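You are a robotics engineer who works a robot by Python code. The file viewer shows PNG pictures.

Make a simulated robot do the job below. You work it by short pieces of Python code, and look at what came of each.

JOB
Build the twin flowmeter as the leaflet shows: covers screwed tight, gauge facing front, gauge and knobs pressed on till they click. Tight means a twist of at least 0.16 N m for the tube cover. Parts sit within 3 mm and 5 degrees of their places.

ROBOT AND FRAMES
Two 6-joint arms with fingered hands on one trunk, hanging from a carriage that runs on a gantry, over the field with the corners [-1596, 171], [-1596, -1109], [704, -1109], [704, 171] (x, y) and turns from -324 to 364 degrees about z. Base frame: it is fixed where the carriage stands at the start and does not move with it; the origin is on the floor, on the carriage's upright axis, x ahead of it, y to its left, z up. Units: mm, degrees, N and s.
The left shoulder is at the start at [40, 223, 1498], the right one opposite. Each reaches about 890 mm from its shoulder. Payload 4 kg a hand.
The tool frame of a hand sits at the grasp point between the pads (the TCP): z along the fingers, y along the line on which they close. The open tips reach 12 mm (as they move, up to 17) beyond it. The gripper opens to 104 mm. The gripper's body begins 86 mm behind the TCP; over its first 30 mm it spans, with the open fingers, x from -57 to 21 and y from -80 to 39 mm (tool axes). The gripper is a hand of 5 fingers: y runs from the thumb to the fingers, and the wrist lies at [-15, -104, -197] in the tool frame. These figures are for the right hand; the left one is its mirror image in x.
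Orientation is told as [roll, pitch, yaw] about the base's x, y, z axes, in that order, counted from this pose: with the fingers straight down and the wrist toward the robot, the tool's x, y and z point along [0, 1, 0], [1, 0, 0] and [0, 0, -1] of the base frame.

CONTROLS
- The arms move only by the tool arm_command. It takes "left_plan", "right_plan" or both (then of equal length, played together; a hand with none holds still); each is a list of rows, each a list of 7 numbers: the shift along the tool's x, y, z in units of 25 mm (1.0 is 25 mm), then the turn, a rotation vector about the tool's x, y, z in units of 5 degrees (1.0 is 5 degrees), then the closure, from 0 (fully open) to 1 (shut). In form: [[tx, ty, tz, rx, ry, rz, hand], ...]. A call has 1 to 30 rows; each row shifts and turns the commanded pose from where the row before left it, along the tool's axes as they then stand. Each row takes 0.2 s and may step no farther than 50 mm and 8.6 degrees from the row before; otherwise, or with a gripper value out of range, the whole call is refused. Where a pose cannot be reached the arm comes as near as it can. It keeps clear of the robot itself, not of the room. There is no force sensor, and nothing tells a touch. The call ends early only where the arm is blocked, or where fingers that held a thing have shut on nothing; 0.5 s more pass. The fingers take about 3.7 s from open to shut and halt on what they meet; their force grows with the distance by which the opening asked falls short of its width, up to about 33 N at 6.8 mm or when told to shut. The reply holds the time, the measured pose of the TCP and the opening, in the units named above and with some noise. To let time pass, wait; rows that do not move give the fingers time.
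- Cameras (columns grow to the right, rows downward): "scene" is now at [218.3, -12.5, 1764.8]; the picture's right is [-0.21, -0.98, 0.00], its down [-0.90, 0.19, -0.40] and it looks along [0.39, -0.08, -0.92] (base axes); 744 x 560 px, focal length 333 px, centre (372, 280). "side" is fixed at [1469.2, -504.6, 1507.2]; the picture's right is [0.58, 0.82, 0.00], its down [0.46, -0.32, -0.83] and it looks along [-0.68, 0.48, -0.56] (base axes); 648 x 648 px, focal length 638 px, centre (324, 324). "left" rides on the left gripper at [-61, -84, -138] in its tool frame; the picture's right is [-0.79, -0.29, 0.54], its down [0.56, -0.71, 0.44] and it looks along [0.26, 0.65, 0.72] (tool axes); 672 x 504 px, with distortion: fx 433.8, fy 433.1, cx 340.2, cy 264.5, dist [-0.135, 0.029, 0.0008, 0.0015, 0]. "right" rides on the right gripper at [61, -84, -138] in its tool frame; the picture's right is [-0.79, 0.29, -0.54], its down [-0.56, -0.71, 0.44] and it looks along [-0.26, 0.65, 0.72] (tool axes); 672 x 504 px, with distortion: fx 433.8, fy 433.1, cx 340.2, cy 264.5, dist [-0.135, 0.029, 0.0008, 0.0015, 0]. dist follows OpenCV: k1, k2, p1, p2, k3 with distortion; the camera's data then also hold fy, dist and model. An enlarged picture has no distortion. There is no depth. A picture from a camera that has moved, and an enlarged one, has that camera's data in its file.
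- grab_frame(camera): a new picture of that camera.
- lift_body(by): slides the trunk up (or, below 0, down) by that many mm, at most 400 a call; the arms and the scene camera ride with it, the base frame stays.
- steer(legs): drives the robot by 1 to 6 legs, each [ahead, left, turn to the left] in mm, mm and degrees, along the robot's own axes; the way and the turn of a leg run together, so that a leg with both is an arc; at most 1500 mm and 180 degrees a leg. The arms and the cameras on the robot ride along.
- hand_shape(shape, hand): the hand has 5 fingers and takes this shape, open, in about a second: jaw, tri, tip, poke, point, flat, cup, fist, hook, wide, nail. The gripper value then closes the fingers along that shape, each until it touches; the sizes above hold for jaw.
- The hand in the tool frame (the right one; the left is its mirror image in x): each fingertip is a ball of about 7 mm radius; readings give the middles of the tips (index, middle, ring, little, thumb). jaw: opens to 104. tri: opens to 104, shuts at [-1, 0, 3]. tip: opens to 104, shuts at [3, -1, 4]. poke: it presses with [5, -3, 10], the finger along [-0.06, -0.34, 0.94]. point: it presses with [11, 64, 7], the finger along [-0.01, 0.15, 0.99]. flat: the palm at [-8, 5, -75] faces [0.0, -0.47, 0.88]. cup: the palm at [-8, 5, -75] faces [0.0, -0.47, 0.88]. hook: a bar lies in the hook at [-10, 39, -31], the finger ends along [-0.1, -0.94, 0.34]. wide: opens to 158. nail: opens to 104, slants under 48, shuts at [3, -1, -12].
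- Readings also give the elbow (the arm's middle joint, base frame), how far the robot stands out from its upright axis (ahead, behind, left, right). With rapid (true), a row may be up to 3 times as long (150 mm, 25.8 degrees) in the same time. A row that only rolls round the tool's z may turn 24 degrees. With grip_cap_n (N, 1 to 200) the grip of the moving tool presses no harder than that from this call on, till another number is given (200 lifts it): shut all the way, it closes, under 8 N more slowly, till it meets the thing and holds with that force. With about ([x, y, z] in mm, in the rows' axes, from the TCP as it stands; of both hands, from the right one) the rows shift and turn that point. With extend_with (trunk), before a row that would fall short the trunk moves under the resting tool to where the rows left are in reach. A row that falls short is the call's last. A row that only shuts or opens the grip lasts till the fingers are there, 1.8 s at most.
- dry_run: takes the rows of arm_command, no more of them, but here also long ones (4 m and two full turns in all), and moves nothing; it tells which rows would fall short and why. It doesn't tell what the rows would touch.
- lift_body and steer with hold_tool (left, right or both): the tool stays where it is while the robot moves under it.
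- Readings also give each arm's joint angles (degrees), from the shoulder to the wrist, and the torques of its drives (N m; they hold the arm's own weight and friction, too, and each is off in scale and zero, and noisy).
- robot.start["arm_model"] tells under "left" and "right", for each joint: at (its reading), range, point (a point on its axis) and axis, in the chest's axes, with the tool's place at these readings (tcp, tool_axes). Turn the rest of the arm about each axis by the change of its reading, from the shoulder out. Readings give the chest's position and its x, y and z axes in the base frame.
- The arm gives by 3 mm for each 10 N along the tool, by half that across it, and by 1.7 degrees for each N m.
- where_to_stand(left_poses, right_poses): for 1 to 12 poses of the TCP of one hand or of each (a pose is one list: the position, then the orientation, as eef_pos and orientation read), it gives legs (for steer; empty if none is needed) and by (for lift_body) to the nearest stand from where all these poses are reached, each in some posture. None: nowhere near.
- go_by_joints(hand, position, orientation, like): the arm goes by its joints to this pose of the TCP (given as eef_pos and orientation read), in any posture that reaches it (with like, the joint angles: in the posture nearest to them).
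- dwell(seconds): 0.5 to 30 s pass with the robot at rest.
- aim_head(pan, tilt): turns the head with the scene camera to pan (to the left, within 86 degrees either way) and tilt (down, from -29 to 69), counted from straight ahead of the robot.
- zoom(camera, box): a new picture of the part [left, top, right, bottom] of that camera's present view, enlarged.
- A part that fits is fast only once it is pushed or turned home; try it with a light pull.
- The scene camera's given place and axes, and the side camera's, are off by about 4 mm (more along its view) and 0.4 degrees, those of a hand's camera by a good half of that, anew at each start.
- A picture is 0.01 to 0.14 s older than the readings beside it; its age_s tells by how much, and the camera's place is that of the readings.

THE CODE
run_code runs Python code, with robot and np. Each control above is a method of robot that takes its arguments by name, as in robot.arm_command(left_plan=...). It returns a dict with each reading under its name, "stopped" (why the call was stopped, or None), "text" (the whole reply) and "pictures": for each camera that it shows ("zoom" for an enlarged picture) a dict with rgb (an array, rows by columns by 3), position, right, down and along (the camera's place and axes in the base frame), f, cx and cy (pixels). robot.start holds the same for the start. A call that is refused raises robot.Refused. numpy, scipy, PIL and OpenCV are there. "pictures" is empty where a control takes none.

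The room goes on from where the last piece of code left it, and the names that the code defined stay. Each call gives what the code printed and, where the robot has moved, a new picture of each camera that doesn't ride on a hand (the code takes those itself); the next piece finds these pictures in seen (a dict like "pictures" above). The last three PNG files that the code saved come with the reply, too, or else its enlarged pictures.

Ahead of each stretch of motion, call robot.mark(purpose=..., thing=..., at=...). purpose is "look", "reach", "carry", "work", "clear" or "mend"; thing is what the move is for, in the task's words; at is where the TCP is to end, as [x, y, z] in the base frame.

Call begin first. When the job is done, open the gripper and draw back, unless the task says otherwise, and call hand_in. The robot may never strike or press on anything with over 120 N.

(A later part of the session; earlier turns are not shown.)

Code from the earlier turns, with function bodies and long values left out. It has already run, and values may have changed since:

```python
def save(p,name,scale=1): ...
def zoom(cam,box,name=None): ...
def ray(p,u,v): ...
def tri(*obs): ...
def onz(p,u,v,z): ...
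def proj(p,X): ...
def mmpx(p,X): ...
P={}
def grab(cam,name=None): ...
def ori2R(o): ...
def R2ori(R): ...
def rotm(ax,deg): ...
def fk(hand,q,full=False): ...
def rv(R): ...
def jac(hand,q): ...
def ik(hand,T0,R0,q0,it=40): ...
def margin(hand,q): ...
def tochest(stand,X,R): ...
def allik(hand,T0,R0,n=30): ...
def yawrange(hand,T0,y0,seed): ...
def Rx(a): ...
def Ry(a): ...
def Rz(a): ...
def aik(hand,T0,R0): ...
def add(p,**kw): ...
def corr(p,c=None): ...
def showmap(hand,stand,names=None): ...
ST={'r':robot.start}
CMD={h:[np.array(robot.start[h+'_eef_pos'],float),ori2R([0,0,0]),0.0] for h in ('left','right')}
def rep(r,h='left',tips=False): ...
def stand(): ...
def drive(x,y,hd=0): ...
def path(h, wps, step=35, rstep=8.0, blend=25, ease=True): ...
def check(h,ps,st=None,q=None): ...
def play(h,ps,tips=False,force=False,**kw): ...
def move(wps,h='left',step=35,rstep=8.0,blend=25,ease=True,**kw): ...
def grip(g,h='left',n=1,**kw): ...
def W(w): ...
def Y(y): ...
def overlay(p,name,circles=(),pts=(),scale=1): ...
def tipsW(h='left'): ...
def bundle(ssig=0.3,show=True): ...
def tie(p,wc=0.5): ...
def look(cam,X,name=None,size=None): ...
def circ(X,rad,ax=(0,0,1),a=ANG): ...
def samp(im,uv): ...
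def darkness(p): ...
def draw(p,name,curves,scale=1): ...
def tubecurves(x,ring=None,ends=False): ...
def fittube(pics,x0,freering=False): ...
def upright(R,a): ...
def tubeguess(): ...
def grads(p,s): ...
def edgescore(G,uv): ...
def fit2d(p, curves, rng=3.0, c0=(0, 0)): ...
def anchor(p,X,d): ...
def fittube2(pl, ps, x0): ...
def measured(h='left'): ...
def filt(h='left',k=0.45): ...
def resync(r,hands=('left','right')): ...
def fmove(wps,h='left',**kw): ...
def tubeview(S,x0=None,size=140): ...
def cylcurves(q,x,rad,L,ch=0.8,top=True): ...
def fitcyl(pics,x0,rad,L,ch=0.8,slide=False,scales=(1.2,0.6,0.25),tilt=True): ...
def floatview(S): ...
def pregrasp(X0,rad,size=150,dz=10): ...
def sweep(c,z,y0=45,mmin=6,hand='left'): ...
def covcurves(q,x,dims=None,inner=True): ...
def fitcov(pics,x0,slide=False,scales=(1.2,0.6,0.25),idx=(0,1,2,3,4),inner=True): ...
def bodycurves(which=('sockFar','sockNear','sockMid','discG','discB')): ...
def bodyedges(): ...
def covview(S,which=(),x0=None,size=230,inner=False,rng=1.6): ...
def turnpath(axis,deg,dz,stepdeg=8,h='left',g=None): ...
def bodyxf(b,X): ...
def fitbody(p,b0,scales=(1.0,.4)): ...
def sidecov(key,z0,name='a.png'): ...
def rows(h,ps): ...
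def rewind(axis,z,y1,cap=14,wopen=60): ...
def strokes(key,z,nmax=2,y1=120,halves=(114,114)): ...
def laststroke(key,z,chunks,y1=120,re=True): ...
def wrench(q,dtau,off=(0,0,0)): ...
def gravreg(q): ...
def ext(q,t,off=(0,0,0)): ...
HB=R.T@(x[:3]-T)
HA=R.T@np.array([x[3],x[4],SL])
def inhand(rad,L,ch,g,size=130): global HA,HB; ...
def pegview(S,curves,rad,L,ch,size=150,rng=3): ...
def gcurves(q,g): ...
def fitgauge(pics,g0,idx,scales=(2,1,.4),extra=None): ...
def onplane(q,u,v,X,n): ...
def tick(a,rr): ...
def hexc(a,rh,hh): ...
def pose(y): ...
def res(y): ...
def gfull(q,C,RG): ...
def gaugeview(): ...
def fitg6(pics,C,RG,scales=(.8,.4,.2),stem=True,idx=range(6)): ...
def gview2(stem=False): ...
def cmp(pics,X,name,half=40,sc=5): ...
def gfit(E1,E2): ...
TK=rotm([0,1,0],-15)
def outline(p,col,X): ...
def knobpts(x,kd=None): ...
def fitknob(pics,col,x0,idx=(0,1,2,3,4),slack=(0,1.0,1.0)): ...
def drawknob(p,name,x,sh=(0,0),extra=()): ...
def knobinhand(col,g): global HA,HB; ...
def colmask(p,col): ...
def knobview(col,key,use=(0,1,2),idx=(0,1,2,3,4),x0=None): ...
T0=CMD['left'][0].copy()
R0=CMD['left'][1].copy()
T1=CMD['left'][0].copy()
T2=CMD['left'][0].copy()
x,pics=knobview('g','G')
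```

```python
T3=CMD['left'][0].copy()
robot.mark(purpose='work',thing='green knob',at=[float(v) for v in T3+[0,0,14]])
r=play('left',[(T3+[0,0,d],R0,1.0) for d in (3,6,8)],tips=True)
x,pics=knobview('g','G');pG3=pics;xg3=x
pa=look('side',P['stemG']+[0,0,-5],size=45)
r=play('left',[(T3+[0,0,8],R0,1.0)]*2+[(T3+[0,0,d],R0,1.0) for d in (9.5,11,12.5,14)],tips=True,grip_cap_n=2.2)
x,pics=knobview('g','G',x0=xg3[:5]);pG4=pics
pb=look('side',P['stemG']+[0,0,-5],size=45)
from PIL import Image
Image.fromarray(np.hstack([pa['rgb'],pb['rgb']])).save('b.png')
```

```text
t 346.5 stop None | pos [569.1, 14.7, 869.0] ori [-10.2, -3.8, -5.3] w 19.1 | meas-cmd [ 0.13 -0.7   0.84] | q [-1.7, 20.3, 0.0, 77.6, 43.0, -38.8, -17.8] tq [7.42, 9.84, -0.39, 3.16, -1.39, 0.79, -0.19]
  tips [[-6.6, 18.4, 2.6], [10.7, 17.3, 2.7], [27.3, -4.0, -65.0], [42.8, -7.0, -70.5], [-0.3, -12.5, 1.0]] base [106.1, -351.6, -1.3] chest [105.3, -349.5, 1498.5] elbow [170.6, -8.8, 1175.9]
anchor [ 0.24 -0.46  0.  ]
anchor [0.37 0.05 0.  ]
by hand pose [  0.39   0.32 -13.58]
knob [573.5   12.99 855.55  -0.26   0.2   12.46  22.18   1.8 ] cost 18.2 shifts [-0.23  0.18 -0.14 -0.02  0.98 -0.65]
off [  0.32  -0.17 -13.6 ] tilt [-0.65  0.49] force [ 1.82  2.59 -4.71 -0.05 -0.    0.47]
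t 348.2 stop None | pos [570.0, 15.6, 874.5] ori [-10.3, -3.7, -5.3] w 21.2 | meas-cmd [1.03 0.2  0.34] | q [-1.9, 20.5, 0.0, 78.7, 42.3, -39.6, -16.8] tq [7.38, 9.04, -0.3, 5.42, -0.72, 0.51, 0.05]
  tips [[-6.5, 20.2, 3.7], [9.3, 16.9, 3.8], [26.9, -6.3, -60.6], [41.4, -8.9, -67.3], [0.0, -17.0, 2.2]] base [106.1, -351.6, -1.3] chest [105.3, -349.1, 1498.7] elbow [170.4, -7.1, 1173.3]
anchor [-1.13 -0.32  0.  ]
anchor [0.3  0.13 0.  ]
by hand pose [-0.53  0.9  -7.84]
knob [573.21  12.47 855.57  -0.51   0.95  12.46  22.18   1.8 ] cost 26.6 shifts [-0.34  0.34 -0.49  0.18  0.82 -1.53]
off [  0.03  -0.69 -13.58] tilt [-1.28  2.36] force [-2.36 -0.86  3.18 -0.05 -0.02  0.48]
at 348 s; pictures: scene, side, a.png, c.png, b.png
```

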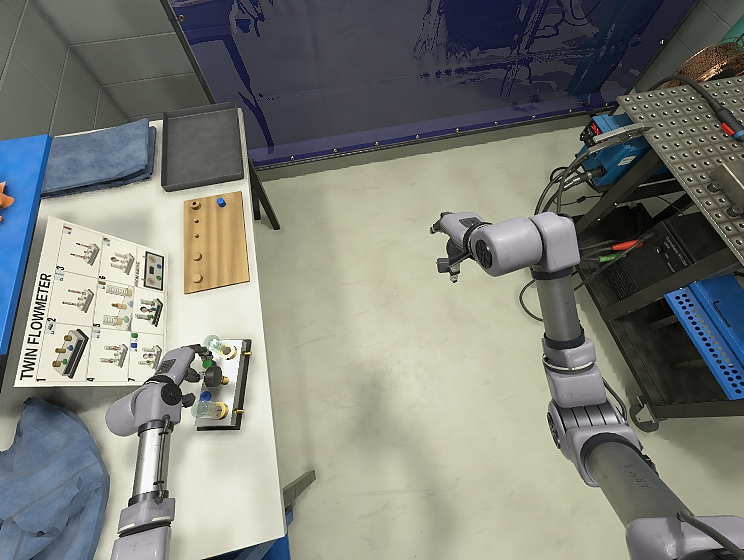

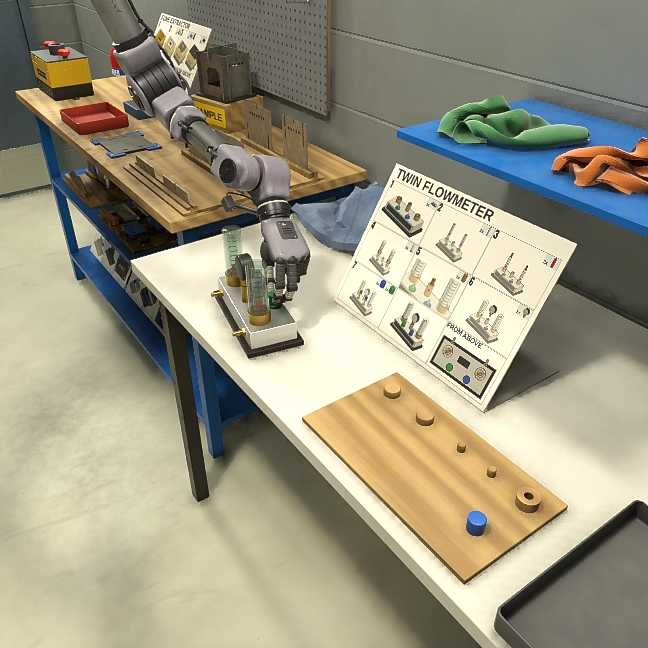

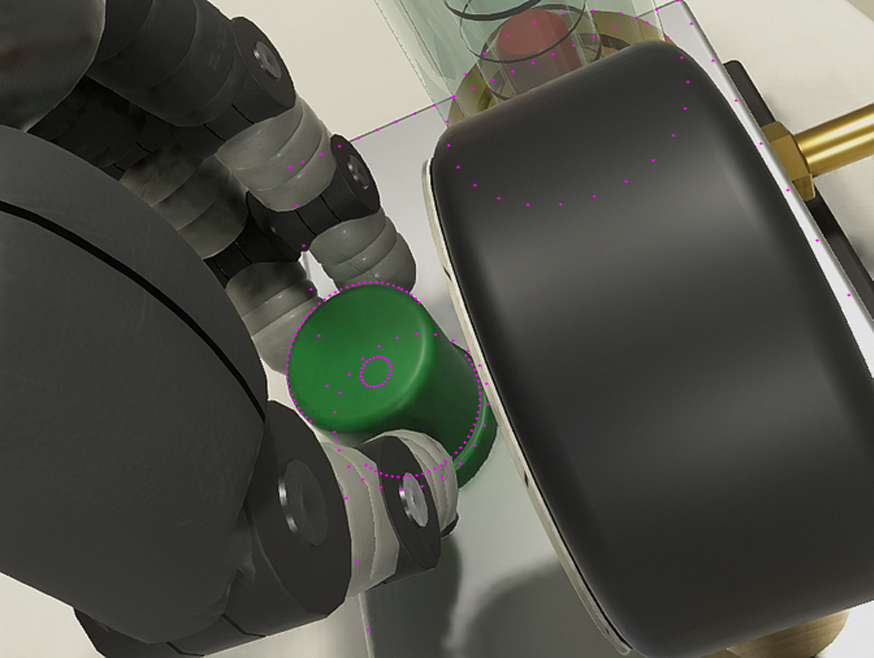

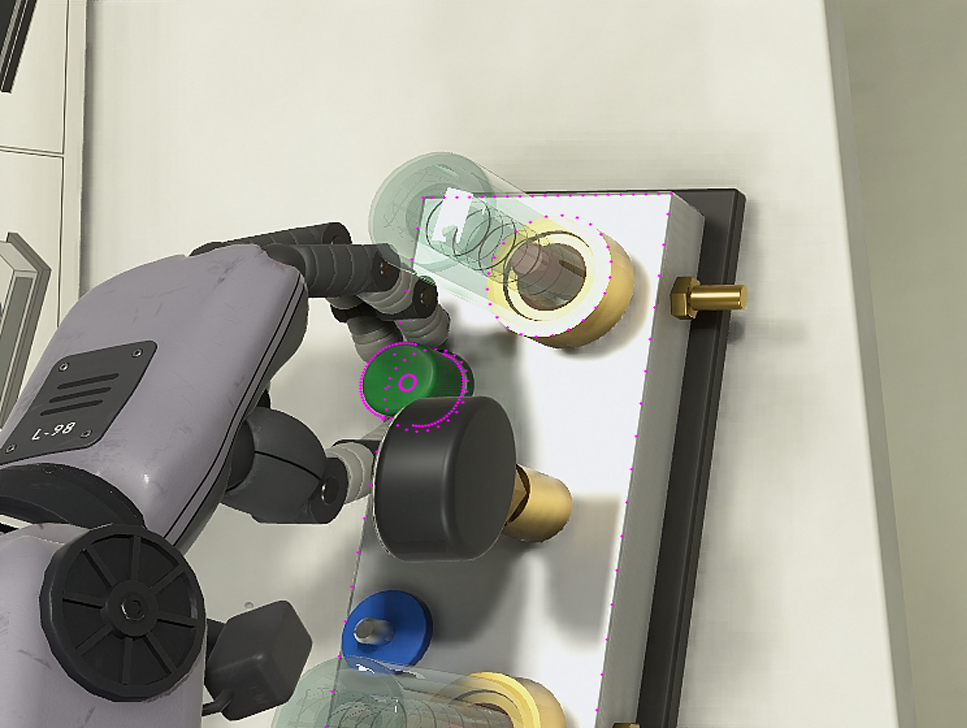

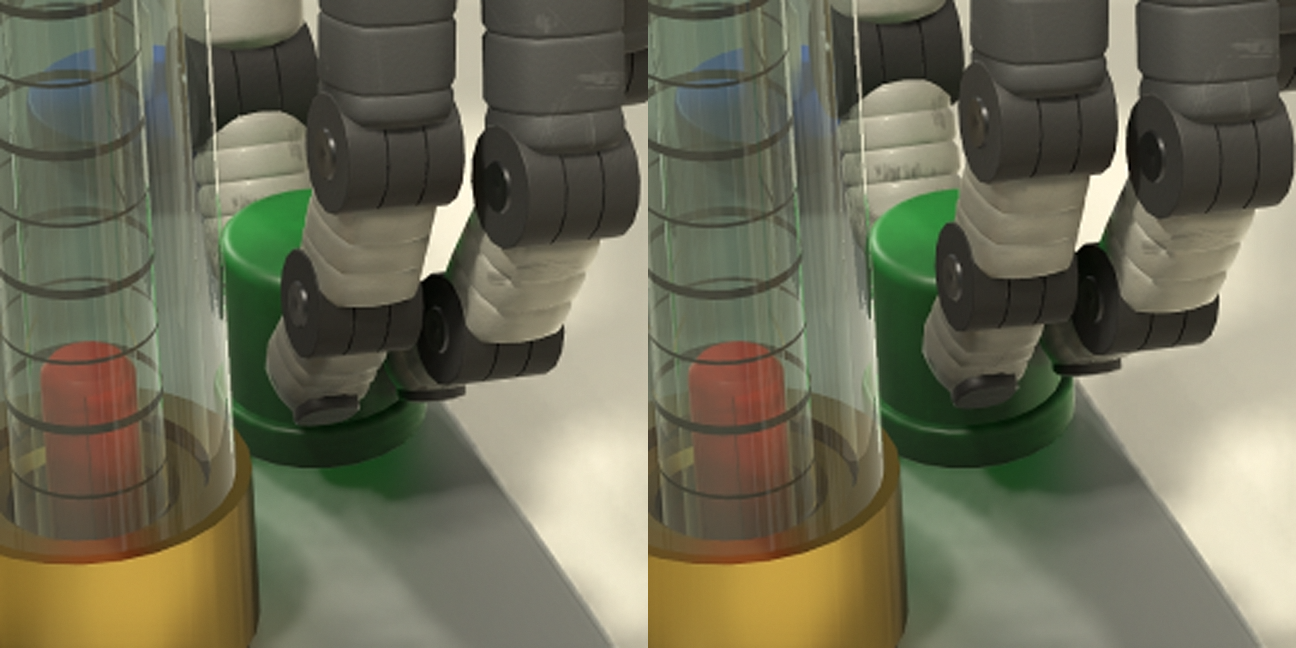

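```python
r=ST['r'];print({k:v for k,v in r.items() if k not in('pictures','text')})
p=look('side',P['knobB']-[0,0,10],'a.png',size=200)
print(P['knobB'],P['knobG'])
```

```text
{'stopped': None, 'clock': 348.2, 'left_eef_pos': [570.0, 15.6, 874.5], 'left_orientation': [-10.3, -3.7, -5.3], 'left_gripper_width': 21.2, 'left_shape': 'tri', 'left_fingertips': [[-6.5, 20.2, 3.7], [9.3, 16.9, 3.8], [26.9, -6.3, -60.6], [41.4, -8.9, -67.3], [0.0, -17.0, 2.2]], 'left_joint angles': [-1.9, 20.5, 0.0, 78.7, 42.3, -39.6, -16.8], 'left_joint torques': [7.38, 9.04, -0.3, 5.42, -0.72, 0.51, 0.05], 'left_elbow': [170.4, -7.1, 1173.3], 'right_eef_pos': [619.0, -597.9, 1148.3], 'right_orientation': [0.1, 0.0, -1.4], 'right_gripper_width': 103.8, 'right_shape': 'jaw', 'right_fingertips': [[11.2, 57.2, 3.3], [-10.2, 59.3, 3.7], [-30.7, 58.8, 0.1], [-54.9, 54.9, -18.3], [0.5, -59.0, 2.4]], 'right_joint angles': [15.2, 20.6, 0.0, 111.3, -160.9, 88.2, -172.5], 'right_joint torques': [12.41, 4.19, -1.1, 5.73, 0.6, -0.86, 0.16], 'right_elbow': [252.3, -696.8, 1196.2], "left joints allow a turn about the tool's z of": [70.0, -160.0], 'trunk travel left (down, up)': [-671.0, 129.0], 'robot x, y, heading': [106.1, -351.6, -1.3], 'stands out': [596.0, 94.0, 482.0, 409.0], 'chest position': [105.3, -349.1, 1498.7], 'chest axes': [[0.9998, -0.0219, 0.0002], [0.0219, 0.9998, -0.0002], [-0.0002, 0.0002, 1.0]], 'head pan, tilt': [-12.2, 66.3]}
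[1137.07  -27.15  830.36] [1081.97  -25.09  830.36]
at 348 s; pictures: a.png
```

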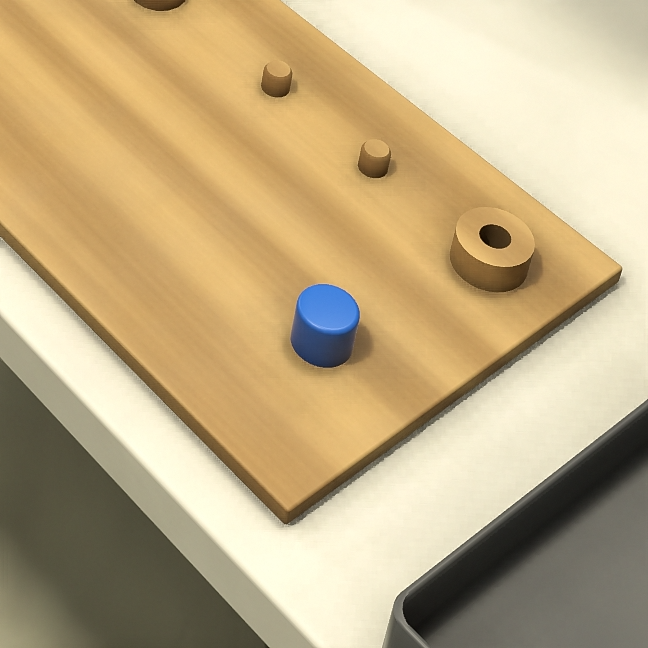

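```python
Rb=Y(-8)@TK
T=CMD['left'][0].copy()
Tup=np.array([T[0],T[1]+6,1005.])
robot.mark(purpose='clear',thing='green knob',at=[float(v) for v in Tup])
grip(W(44),grip_cap_n=24)
fmove([(T+[0,3,40],None,None),(Tup,Rb,None)])
Tg=P['knobB']+[0.9,0.9,-10]-Rb@np.array([1.2,1.8,3.3])
robot.mark(purpose='reach',thing='blue knob',at=[float(v) for v in Tg])
drive(672,-385)
fmove([(Tg+[0,0,70],Rb,None),(Tg+[0,0,26],Rb,None)],tips=True)
it=pregrasp(P['knobB'],11.6);print(Tg,Rb.T@(P['knobB']+[0.9,0.9,0]-Tg-[0,0,26]))
```

```text
t 349.6 stop None | pos [569.9, 16.5, 874.9] ori [-10.3, -3.7, -5.2] w 42.4 | meas-cmd [0.93 1.1  0.74] | q [-2.1, 20.6, 0.0, 78.9, 42.4, -39.6, -16.6] tq [8.36, 7.36, -0.49, 5.52, -0.55, 0.61, 0.03]
  tips [[-7.9, 29.1, 3.0], [9.6, 28.9, 3.5], [25.7, -8.0, -56.0], [42.4, -9.9, -62.0], [-0.3, -29.0, 2.5]] base [106.0, -351.6, -1.3] chest [105.1, -349.0, 1498.7] elbow [170.0, -7.1, 1176.1]
t 351.1 stop None | pos [567.3, 21.3, 1003.5] ori [-14.7, -0.1, -7.9] w 42.6 | meas-cmd [-1.67 -0.1  -1.5 ] | q [-6.1, 34.0, 0.0, 101.9, 47.8, -56.6, 1.2] tq [8.08, 10.01, -0.58, 4.92, -0.55, 0.59, 0.05]
t 354.4 stop None | pos [1129.3, -11.5, 1003.6] ori [-14.7, -0.1, -7.8] w 42.6 | meas-cmd [-0.77  0.67 -0.66] | q [-6.1, 34.0, 0.0, 101.7, 48.0, -56.5, 1.0] tq [7.17, 10.23, -0.46, 5.32, -0.69, 0.76, 0.05]
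  tips [[-7.9, 29.1, 3.0], [9.6, 28.9, 3.5], [25.7, -8.0, -56.0], [42.4, -9.9, -62.0], [-0.3, -29.0, 2.5]] base [670.2, -382.2, -1.3] chest [667.1, -383.2, 1497.9] elbow [717.5, 33.5, 1212.3]
t 356.7 stop None | pos [1134.7, -24.2, 851.3] ori [-14.7, -0.1, -7.8] w 42.6 | meas-cmd [-1.45  2.1   1.44] | q [3.8, 20.4, 0.0, 69.1, 51.1, -43.5, -25.3] tq [8.99, 7.94, -0.49, 5.21, -0.29, 0.54, 0.05]
  tips [[-7.9, 29.1, 3.0], [9.6, 28.9, 3.5], [25.7, -8.0, -56.0], [42.4, -9.9, -62.0], [-0.3, -29.0, 2.5]] base [670.7, -382.2, -1.3] chest [667.6, -383.1, 1497.9] elbow [764.8, -42.9, 1180.4]
[1139.23  -26.17  830.36] in tool [ 4.03  4.72 20.6 ]
[1136.15  -26.3   823.86] [ 5.34  1.8  18.75]
at 357 s; pictures: scene, side, a.png, b.png
```

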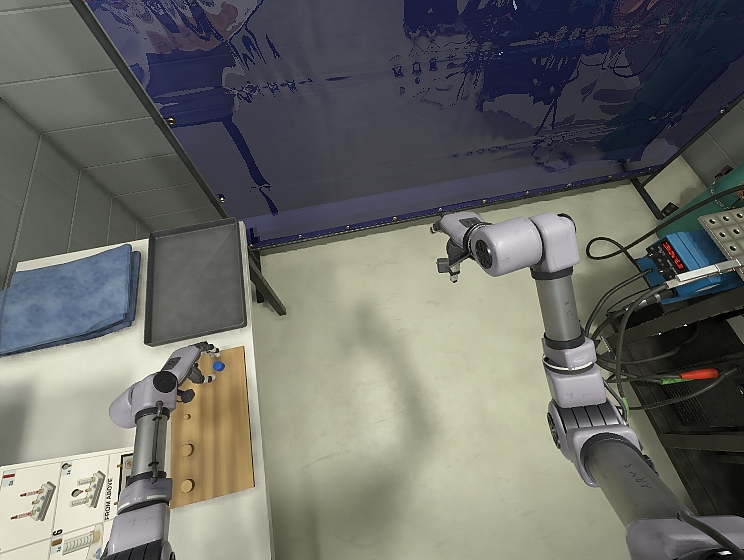

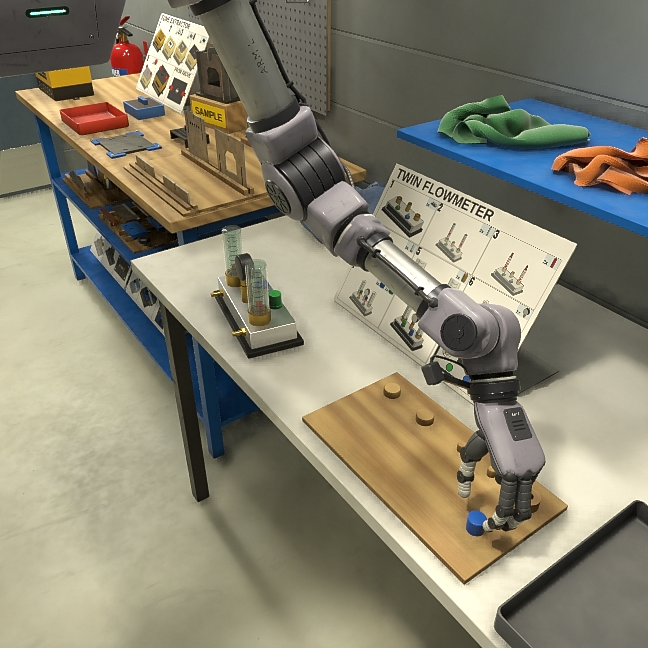

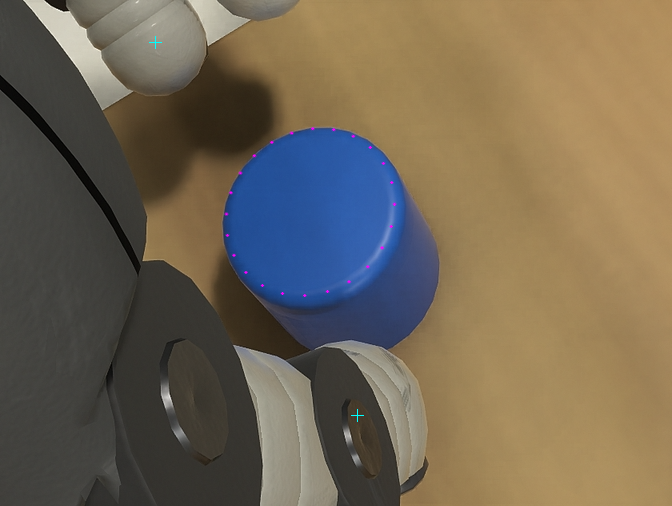

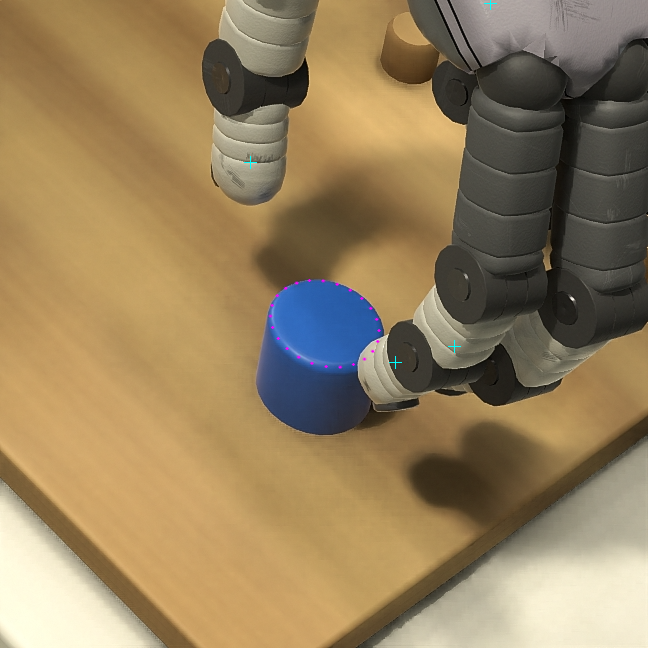

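```python
T,R=CMD['left'][0].copy(),CMD['left'][1].copy()
d=R@it+[0,0,-10]-R@np.array([1.2,2.0,3.3]);print(d)
Tg=T+d
robot.mark(purpose='reach',thing='blue knob',at=[float(v) for v in Tg])
move([(Tg+[0,0,12],None,None),(Tg,None,None)],step=14,blend=8,tips=True)
it=pregrasp(P['knobB'],11.6)
assert abs((it+R.T@np.array([0,0,-10])-[1.2,2,3.3])).max()<2.2,it
grip(1.0,grip_cap_n=24)
knobinhand('b',[2,3,14])
```

```text
[  2.47  -2.09 -27.44]
t 358.0 stop None | pos [1140.6, -27.5, 824.6] ori [-14.8, -0.4, -7.8] w 42.6 | meas-cmd [2.75 0.13 1.86] | q [8.1, 19.0, 0.0, 59.4, 55.0, -40.4, -33.1] tq [8.08, 7.68, -0.57, 3.88, -0.71, 0.42, -0.02]
  tips [[-7.9, 29.1, 3.0], [9.8, 26.7, 2.9], [25.7, -8.0, -56.0], [42.4, -9.9, -62.0], [-0.3, -29.0, 2.5]] base [670.7, -382.2, -1.3] chest [668.1, -382.2, 1497.3] elbow [791.3, -50.2, 1180.8]
[1140.01  -27.21  830.36] in tool [-1.27 -0.59 -5.63]
Traceback (most recent call last):
  File "code99", line 7, in <module>
    assert abs((it+R.T@np.array([0,0,-10])-[1.2,2,3.3])).max()<2.2,it
           ^^^^^^^^^^^^^^^^^^^^^^^^^^^^^^^^^^^^^^^^^^^^^^^^^^^^^^^
AssertionError: [-1.27 -0.59 -5.63]
at 358 s; pictures: scene, side, a.png, b.png
```

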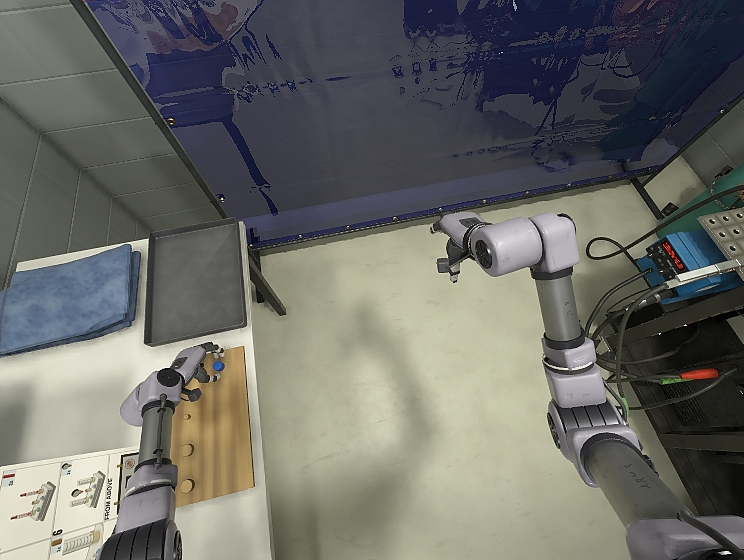

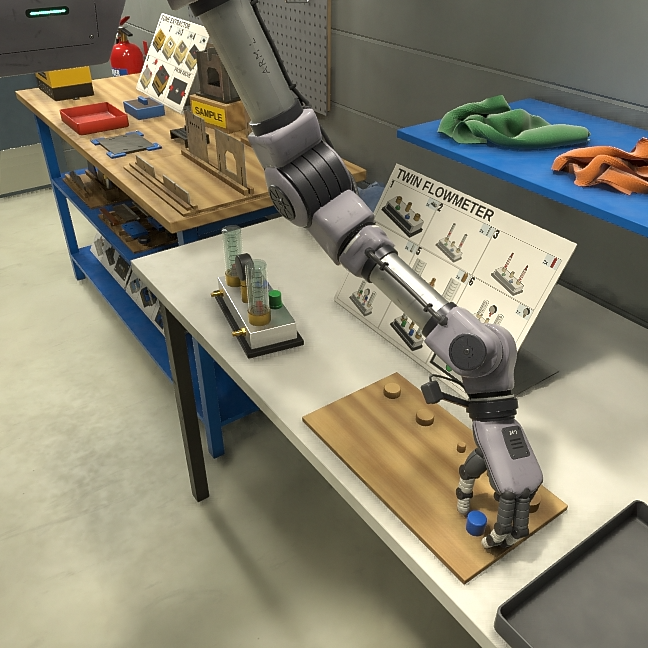

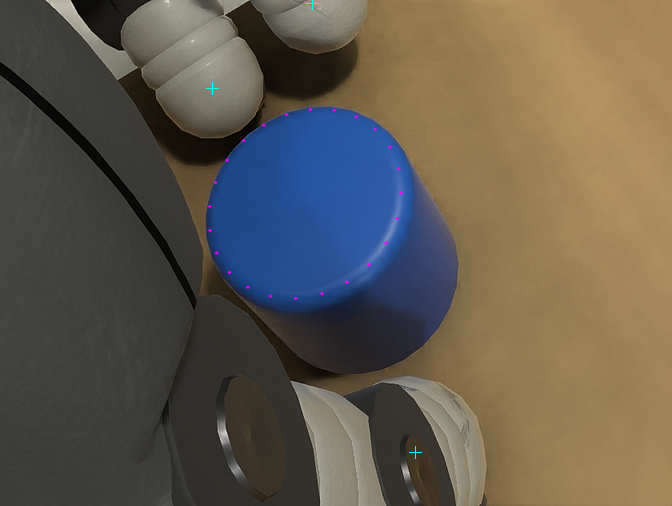

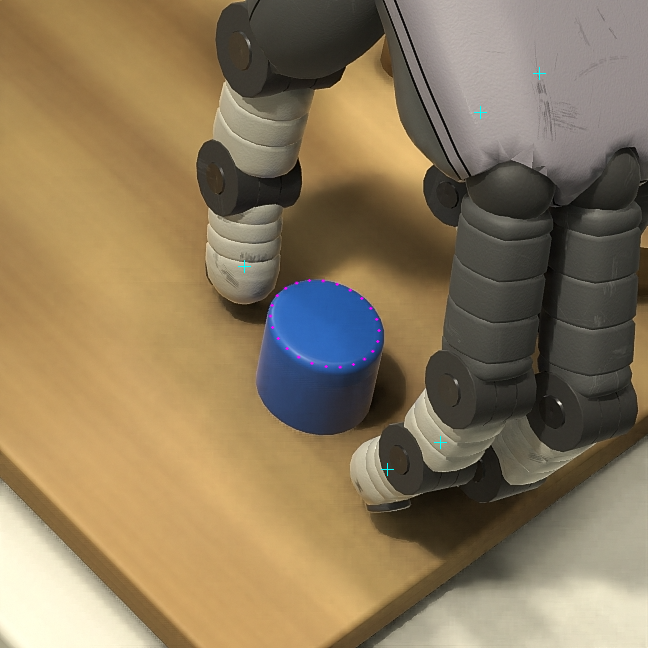

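```python
T,R=CMD['left'][0].copy(),CMD['left'][1].copy()
Tg=T+R@np.array([0,-2.0,0])+[0,0,1.5]
robot.mark(purpose='reach',thing='blue knob',at=[float(v) for v in Tg])
play('left',[(Tg,R,W(38)),(Tg,R,1.0)],tips=True,grip_cap_n=24)
knobinhand('b',[2,3,14])
```

```text
t 359.3 stop None | pos [1137.2, -25.1, 825.8] ori [-14.7, -0.3, -7.7] w 23.8 | meas-cmd [1.33 2.26 1.56] | q [7.5, 19.1, 0.0, 60.2, 54.5, -40.6, -32.4] tq [7.75, 7.25, -0.65, 3.83, -0.47, 0.02, 0.04]
  tips [[-6.9, 18.8, 3.1], [9.5, 18.1, 3.0], [28.1, -6.8, -63.8], [42.1, -8.7, -68.0], [-1.1, -12.1, 0.6]] base [670.7, -382.2, -1.3] chest [668.3, -382.0, 1497.3] elbow [787.4, -50.4, 1182.6]
knob [1141.79  -26.54  811.3     1.08    0.82   12.46   22.18    1.8 ] cost 17.9 shifts [ 0.    0.   -1.31  1.58  1.    0.28]
bottom in tool [ 2.9   4.67 14.25] [ -4.91   1.08 -22.48] tilt [2.7  2.04]
at 359 s; pictures: scene, side, a.png, b.png, c.png
```

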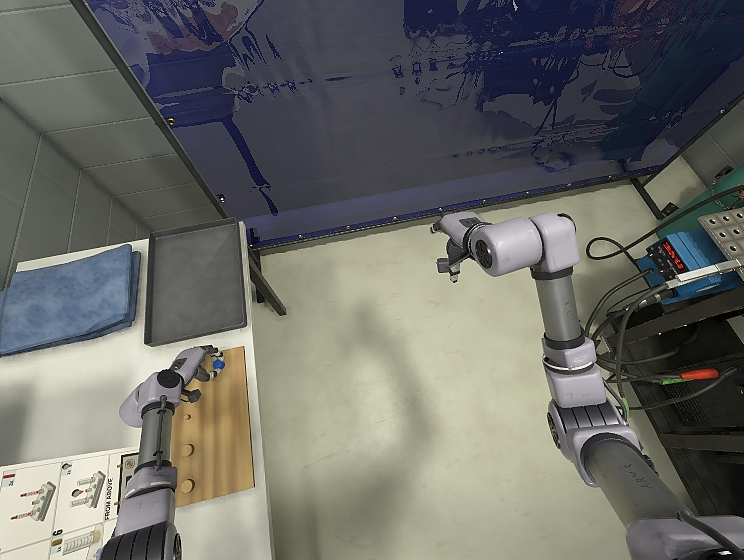

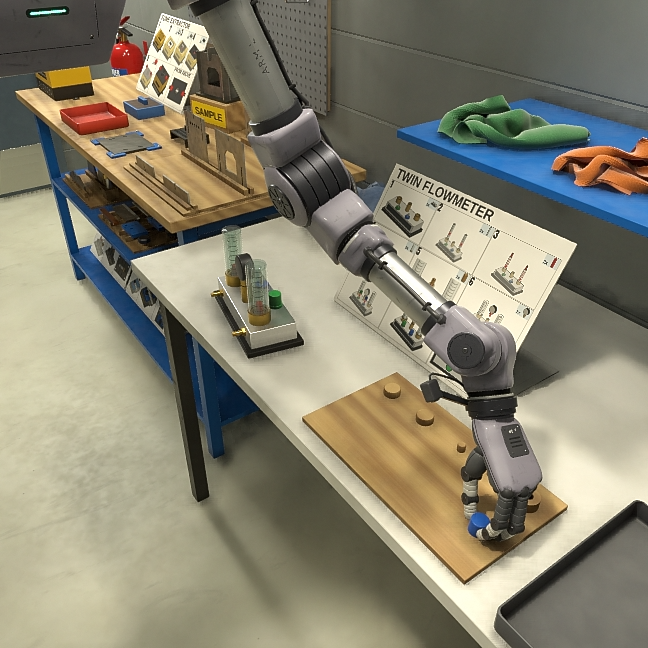

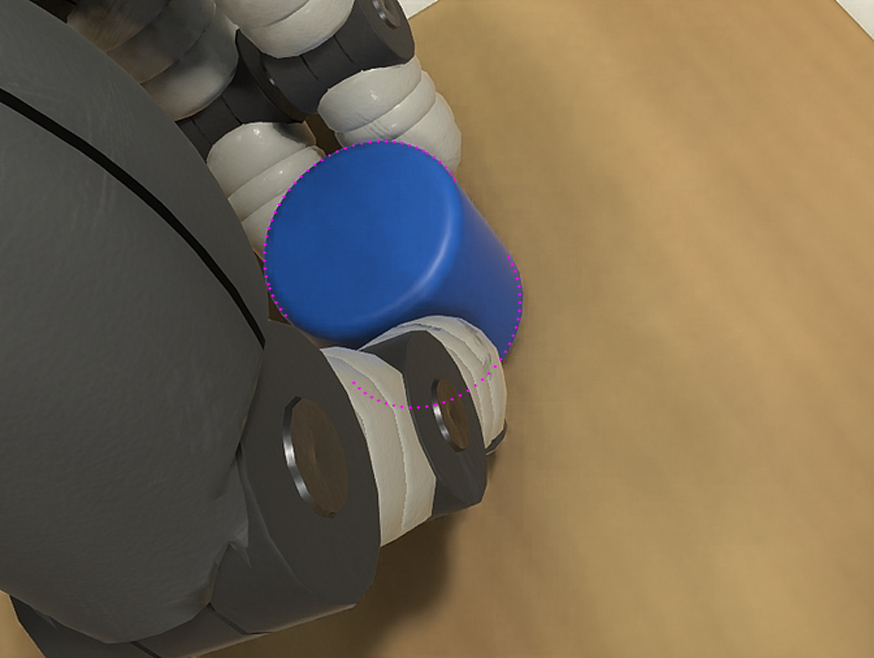

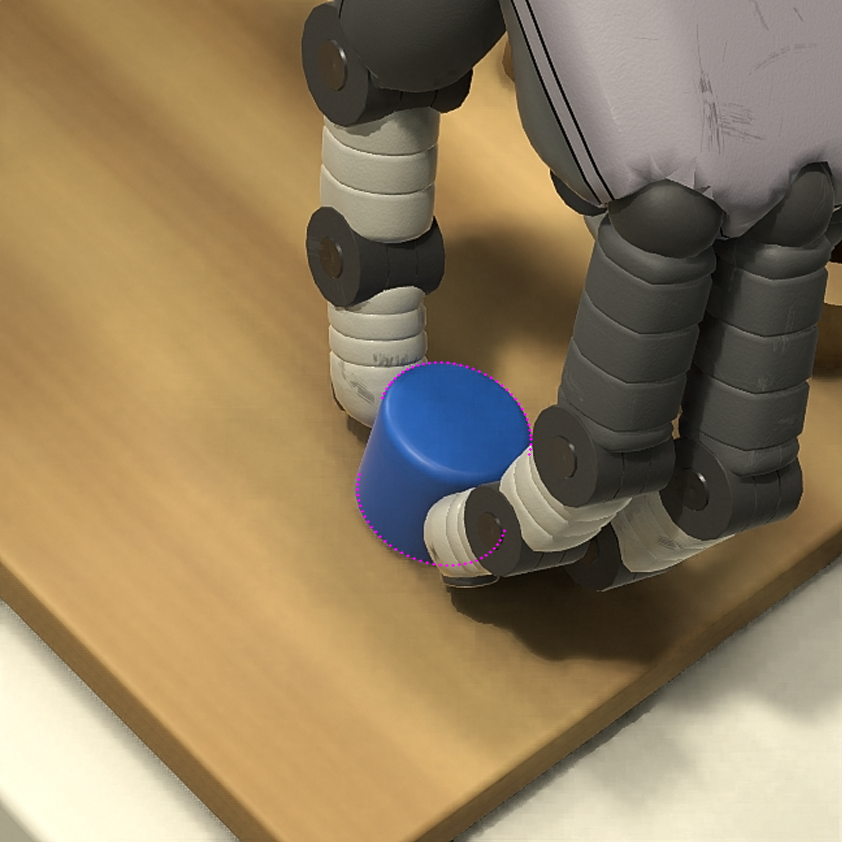

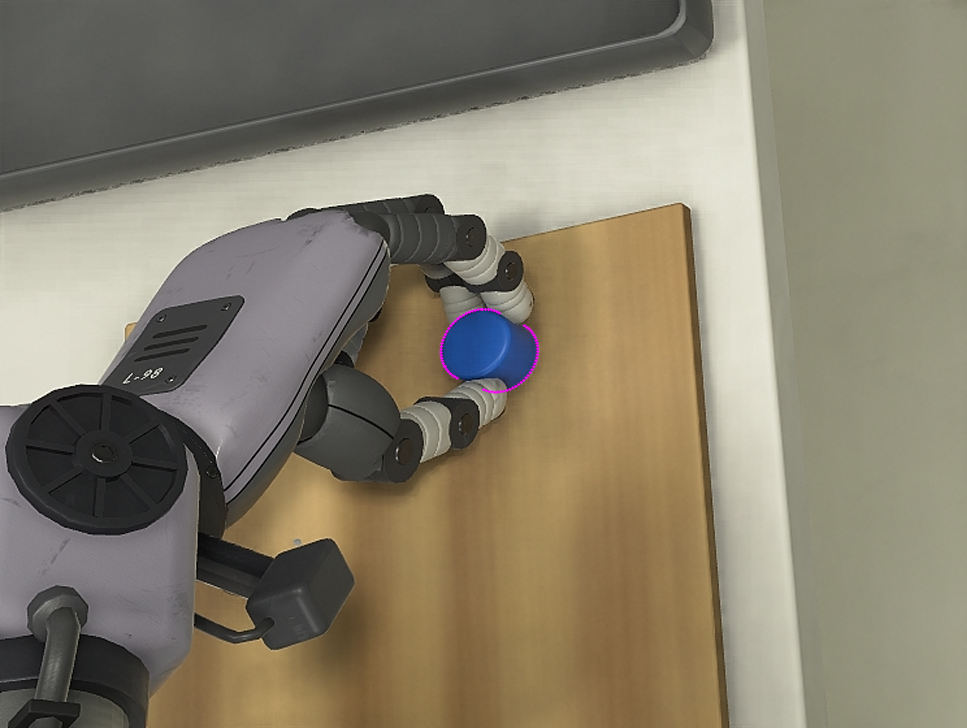

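```python
S=P['stemB'];Rp=upright(Y(-13)@TK,HA);Tp=S+[0.5,1.0,7]-Rp@HB;print(Tp,R2ori(Rp))
for sx,sy in [(30,-335),(70,-345),(100,-350),(125,-350),(125,-370)]:
    st=(sx,sy,-1.3,1498)
    print(sx,sy,[check('left',[(Tp+[0,0,dz],Rp,1)],st=st)[1::2] for dz in (125,0,-25)])
```

```text
[490.25  32.3  890.42] [-12.32  -2.69 -13.06]
30 -335 [(39.6, array([ -8.,  36.,  -0., 104.,  50., -55.,  -4.])), (47.7, array([ -1.,  25.,  -0.,  80.,  53., -46., -25.])), (46.2, array([  1.,  23.,   0.,  74.,  55., -44., -31.]))]
70 -345 [(34.3, array([-17.,  43.,  -0., 110.,  53., -48.,   1.])), (51.2, array([ -9.,  28.,  -0.,  86.,  56., -44., -24.])), (49.3, array([ -6.,  26.,  -0.,  80.,  58., -42., -30.]))]
100 -350 [(30.8, array([-25.,  49.,  -0., 113.,  53., -41.,   5.])), (51.7, array([-14.,  31.,  -0.,  90.,  58., -41., -23.])), (51.5, array([-12.,  28.,  -0.,  84.,  60., -40., -29.]))]
125 -350 [(28.0, array([-32.,  53.,  -0., 116.,  51., -34.,   9.])), (47.0, array([-19.,  32.,  -0.,  93.,  58., -38., -22.])), (49.6, array([-16.,  30.,  -0.,  88.,  61., -38., -28.]))]
125 -370 [(30.1, array([-34.,  57.,  -0., 114.,  55., -30.,   8.])), (47.4, array([-19.,  35.,  -0.,  91.,  63., -37., -25.])), (50.2, array([-16.,  32.,  -0.,  85.,  66., -37., -31.]))]
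at 359 s; pictures: none, as the robot has not moved
```

```python
robot.mark(purpose='carry',thing='blue knob',at=[float(v) for v in Tp-[0,0,16]])
s=stand();T=CMD['left'][0].copy()
Tup=np.array([Tp[0]+1-100+s[0],Tp[1]+7+350+s[1],1012.])
fmove([(T+[0,0,40],None,None),(Tup,Rp,None)],tips=True)
drive(100,-350)
knobinhand('b',HB)
```

```text
t 361.4 stop None | pos [1061.0, 8.8, 1011.3] ori [-12.3, -2.4, -13.1] w 23.2 | meas-cmd [ 1.45  1.5  -0.7 ] | q [-24.1, 48.8, 0.0, 111.4, 54.9, -40.8, 2.5] tq [4.67, 10.89, -0.47, 3.91, -0.63, 0.65, 0.02]
  tips [[-6.9, 18.8, 3.1], [9.5, 18.1, 3.0], [27.2, -4.3, -66.5], [42.8, -6.8, -71.0], [-1.1, -12.1, 0.6]] base [670.7, -382.2, -1.3] chest [668.1, -382.2, 1497.3] elbow [654.9, 101.4, 1276.6]
t 365.0 stop None | pos [476.5, 39.0, 1012.1] ori [-12.4, -2.8, -13.7] w 23.2 | meas-cmd [-0.47  0.93  0.81] | q [-24.2, 48.9, 0.0, 111.3, 55.1, -40.1, 2.2] tq [4.09, 10.86, -0.46, 3.89, -0.73, 0.71, 0.04]
  tips [[-6.9, 18.8, 3.1], [9.5, 18.1, 3.0], [27.2, -4.3, -66.5], [42.8, -6.8, -71.0], [-2.1, -11.5, 0.8]] base [80.5, -347.5, -1.6] chest [81.3, -349.1, 1498.4] elbow [67.9, 131.6, 1280.3]
knob [481.34  35.7  997.5    1.04   1.22  12.46  22.18   1.8 ] cost 21.9 shifts [ 0.   -0.   -0.65  0.33  0.56 -0.24]
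bottom in tool [ 1.46  4.47 14.44] [ -3.51   1.81 -22.71] tilt [2.58 3.03]
at 365 s; pictures: scene, side, a.png, b.png, c.png
```

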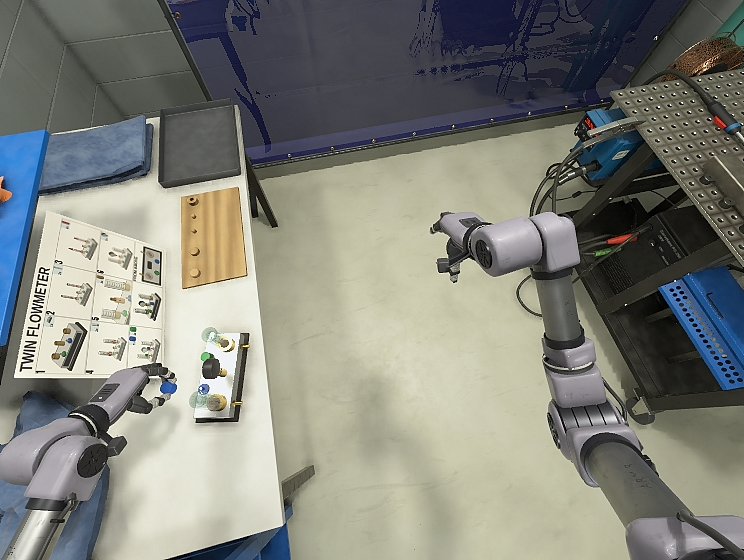

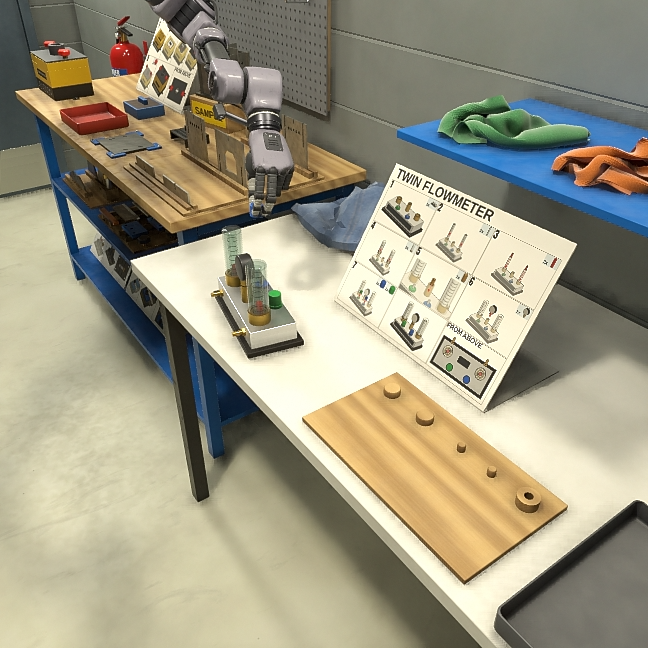

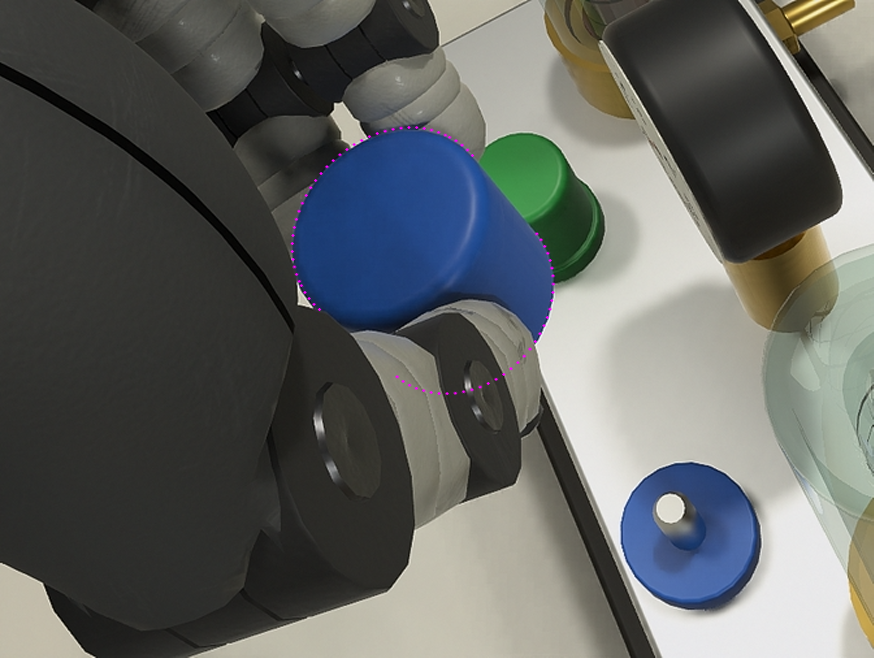

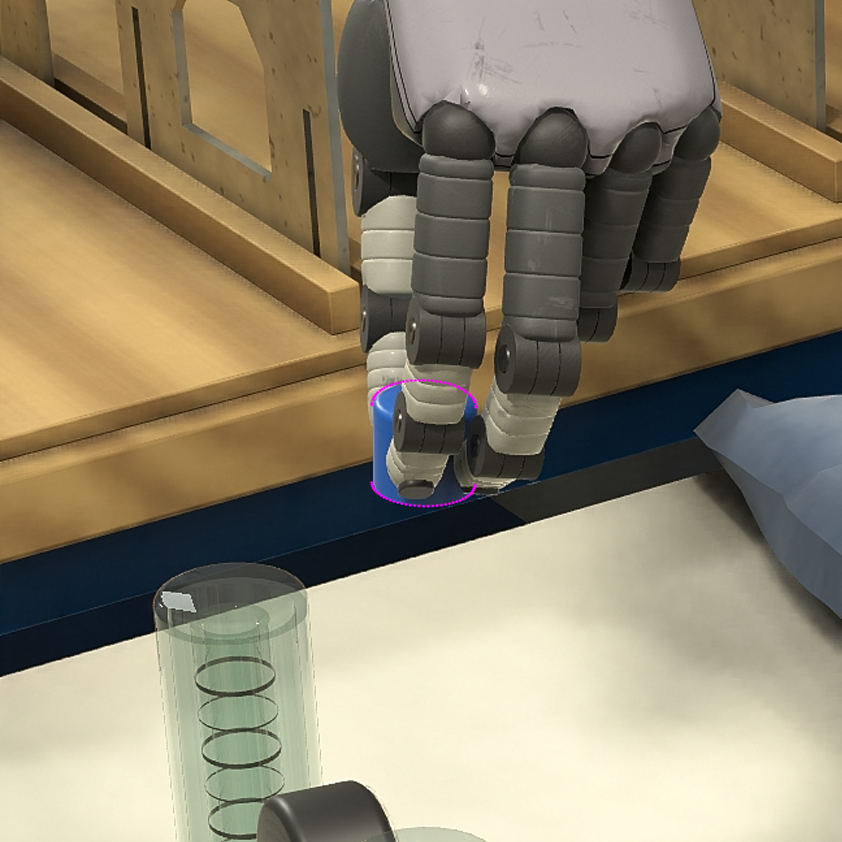

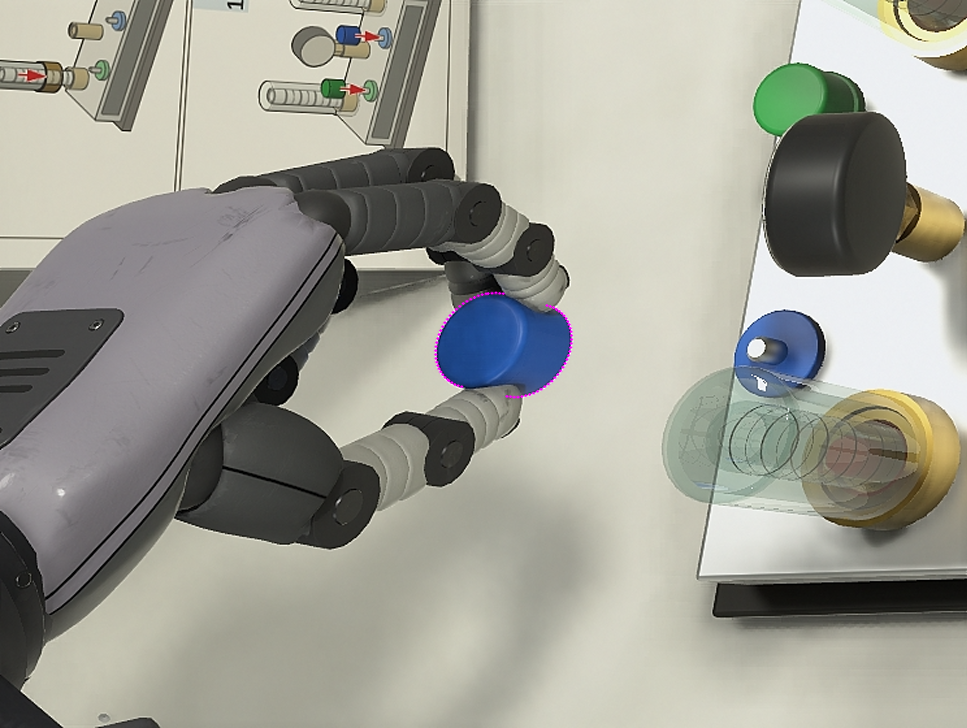

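```python
Rp=upright(Y(-13)@TK,HA);Tp=S+[0.5,0.6,7]-Rp@HB;print(Tp,R2ori(Rp))
fmove([(Tp+[1,6,85],Rp,None),(Tp+[0,1,20],None,None),(Tp,None,None)],step=28,tips=True)
x,pics=knobview('b','B')
x,pics=knobview('b','B',use=(0,2))
```

```text
[490.14  32.52 890.22] [ -8.81  -4.48 -13.24]
t 366.7 stop None | pos [490.1, 31.6, 889.6] ori [-8.9, -4.9, -13.2] w 23.1 | meas-cmd [-0.04 -0.92 -0.62] | q [-13.0, 28.7, 0.0, 89.1, 53.5, -38.3, -23.5] tq [4.49, 9.34, -0.41, 5.11, -0.6, 0.66, 0.07]
  tips [[-6.9, 18.8, 3.1], [9.5, 18.1, 3.0], [27.2, -4.3, -66.5], [42.8, -6.8, -71.0], [-1.0, -11.8, 1.0]] base [80.2, -347.4, -1.6] chest [81.0, -349.1, 1498.4] elbow [94.0, 41.7, 1198.8]
anchor [-0.04  0.24  0.  ]
anchor [-0.49  0.26  0.  ]
by hand pose [0.6  0.14 6.6 ]
knob [496.05  30.48 875.45  -1.18   0.11  12.46  22.18   1.8 ] cost 31.0 shifts [-0.3  -0.29  0.2   0.31  0.96  2.06]
off [1.15 0.59 6.34] tilt [-2.94  0.27] force [-0.08 -1.58  0.89 -0.02 -0.02  0.45]
anchor [-0.09  0.21  0.  ]
anchor [-0.49  0.26  0.  ]
by hand pose [0.55 0.11 6.6 ]
knob [495.44  30.47 876.31  -1.48  -0.11  12.46  22.18   1.8 ] cost 20.4 shifts [-0.27 -0.07  0.41  0.36]
off [0.54 0.59 7.19] tilt [-3.69 -0.26] force [-0.08 -1.58  0.89 -0.02 -0.02  0.45]
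at 367 s; pictures: scene, side, a.png, b.png, c.png
```

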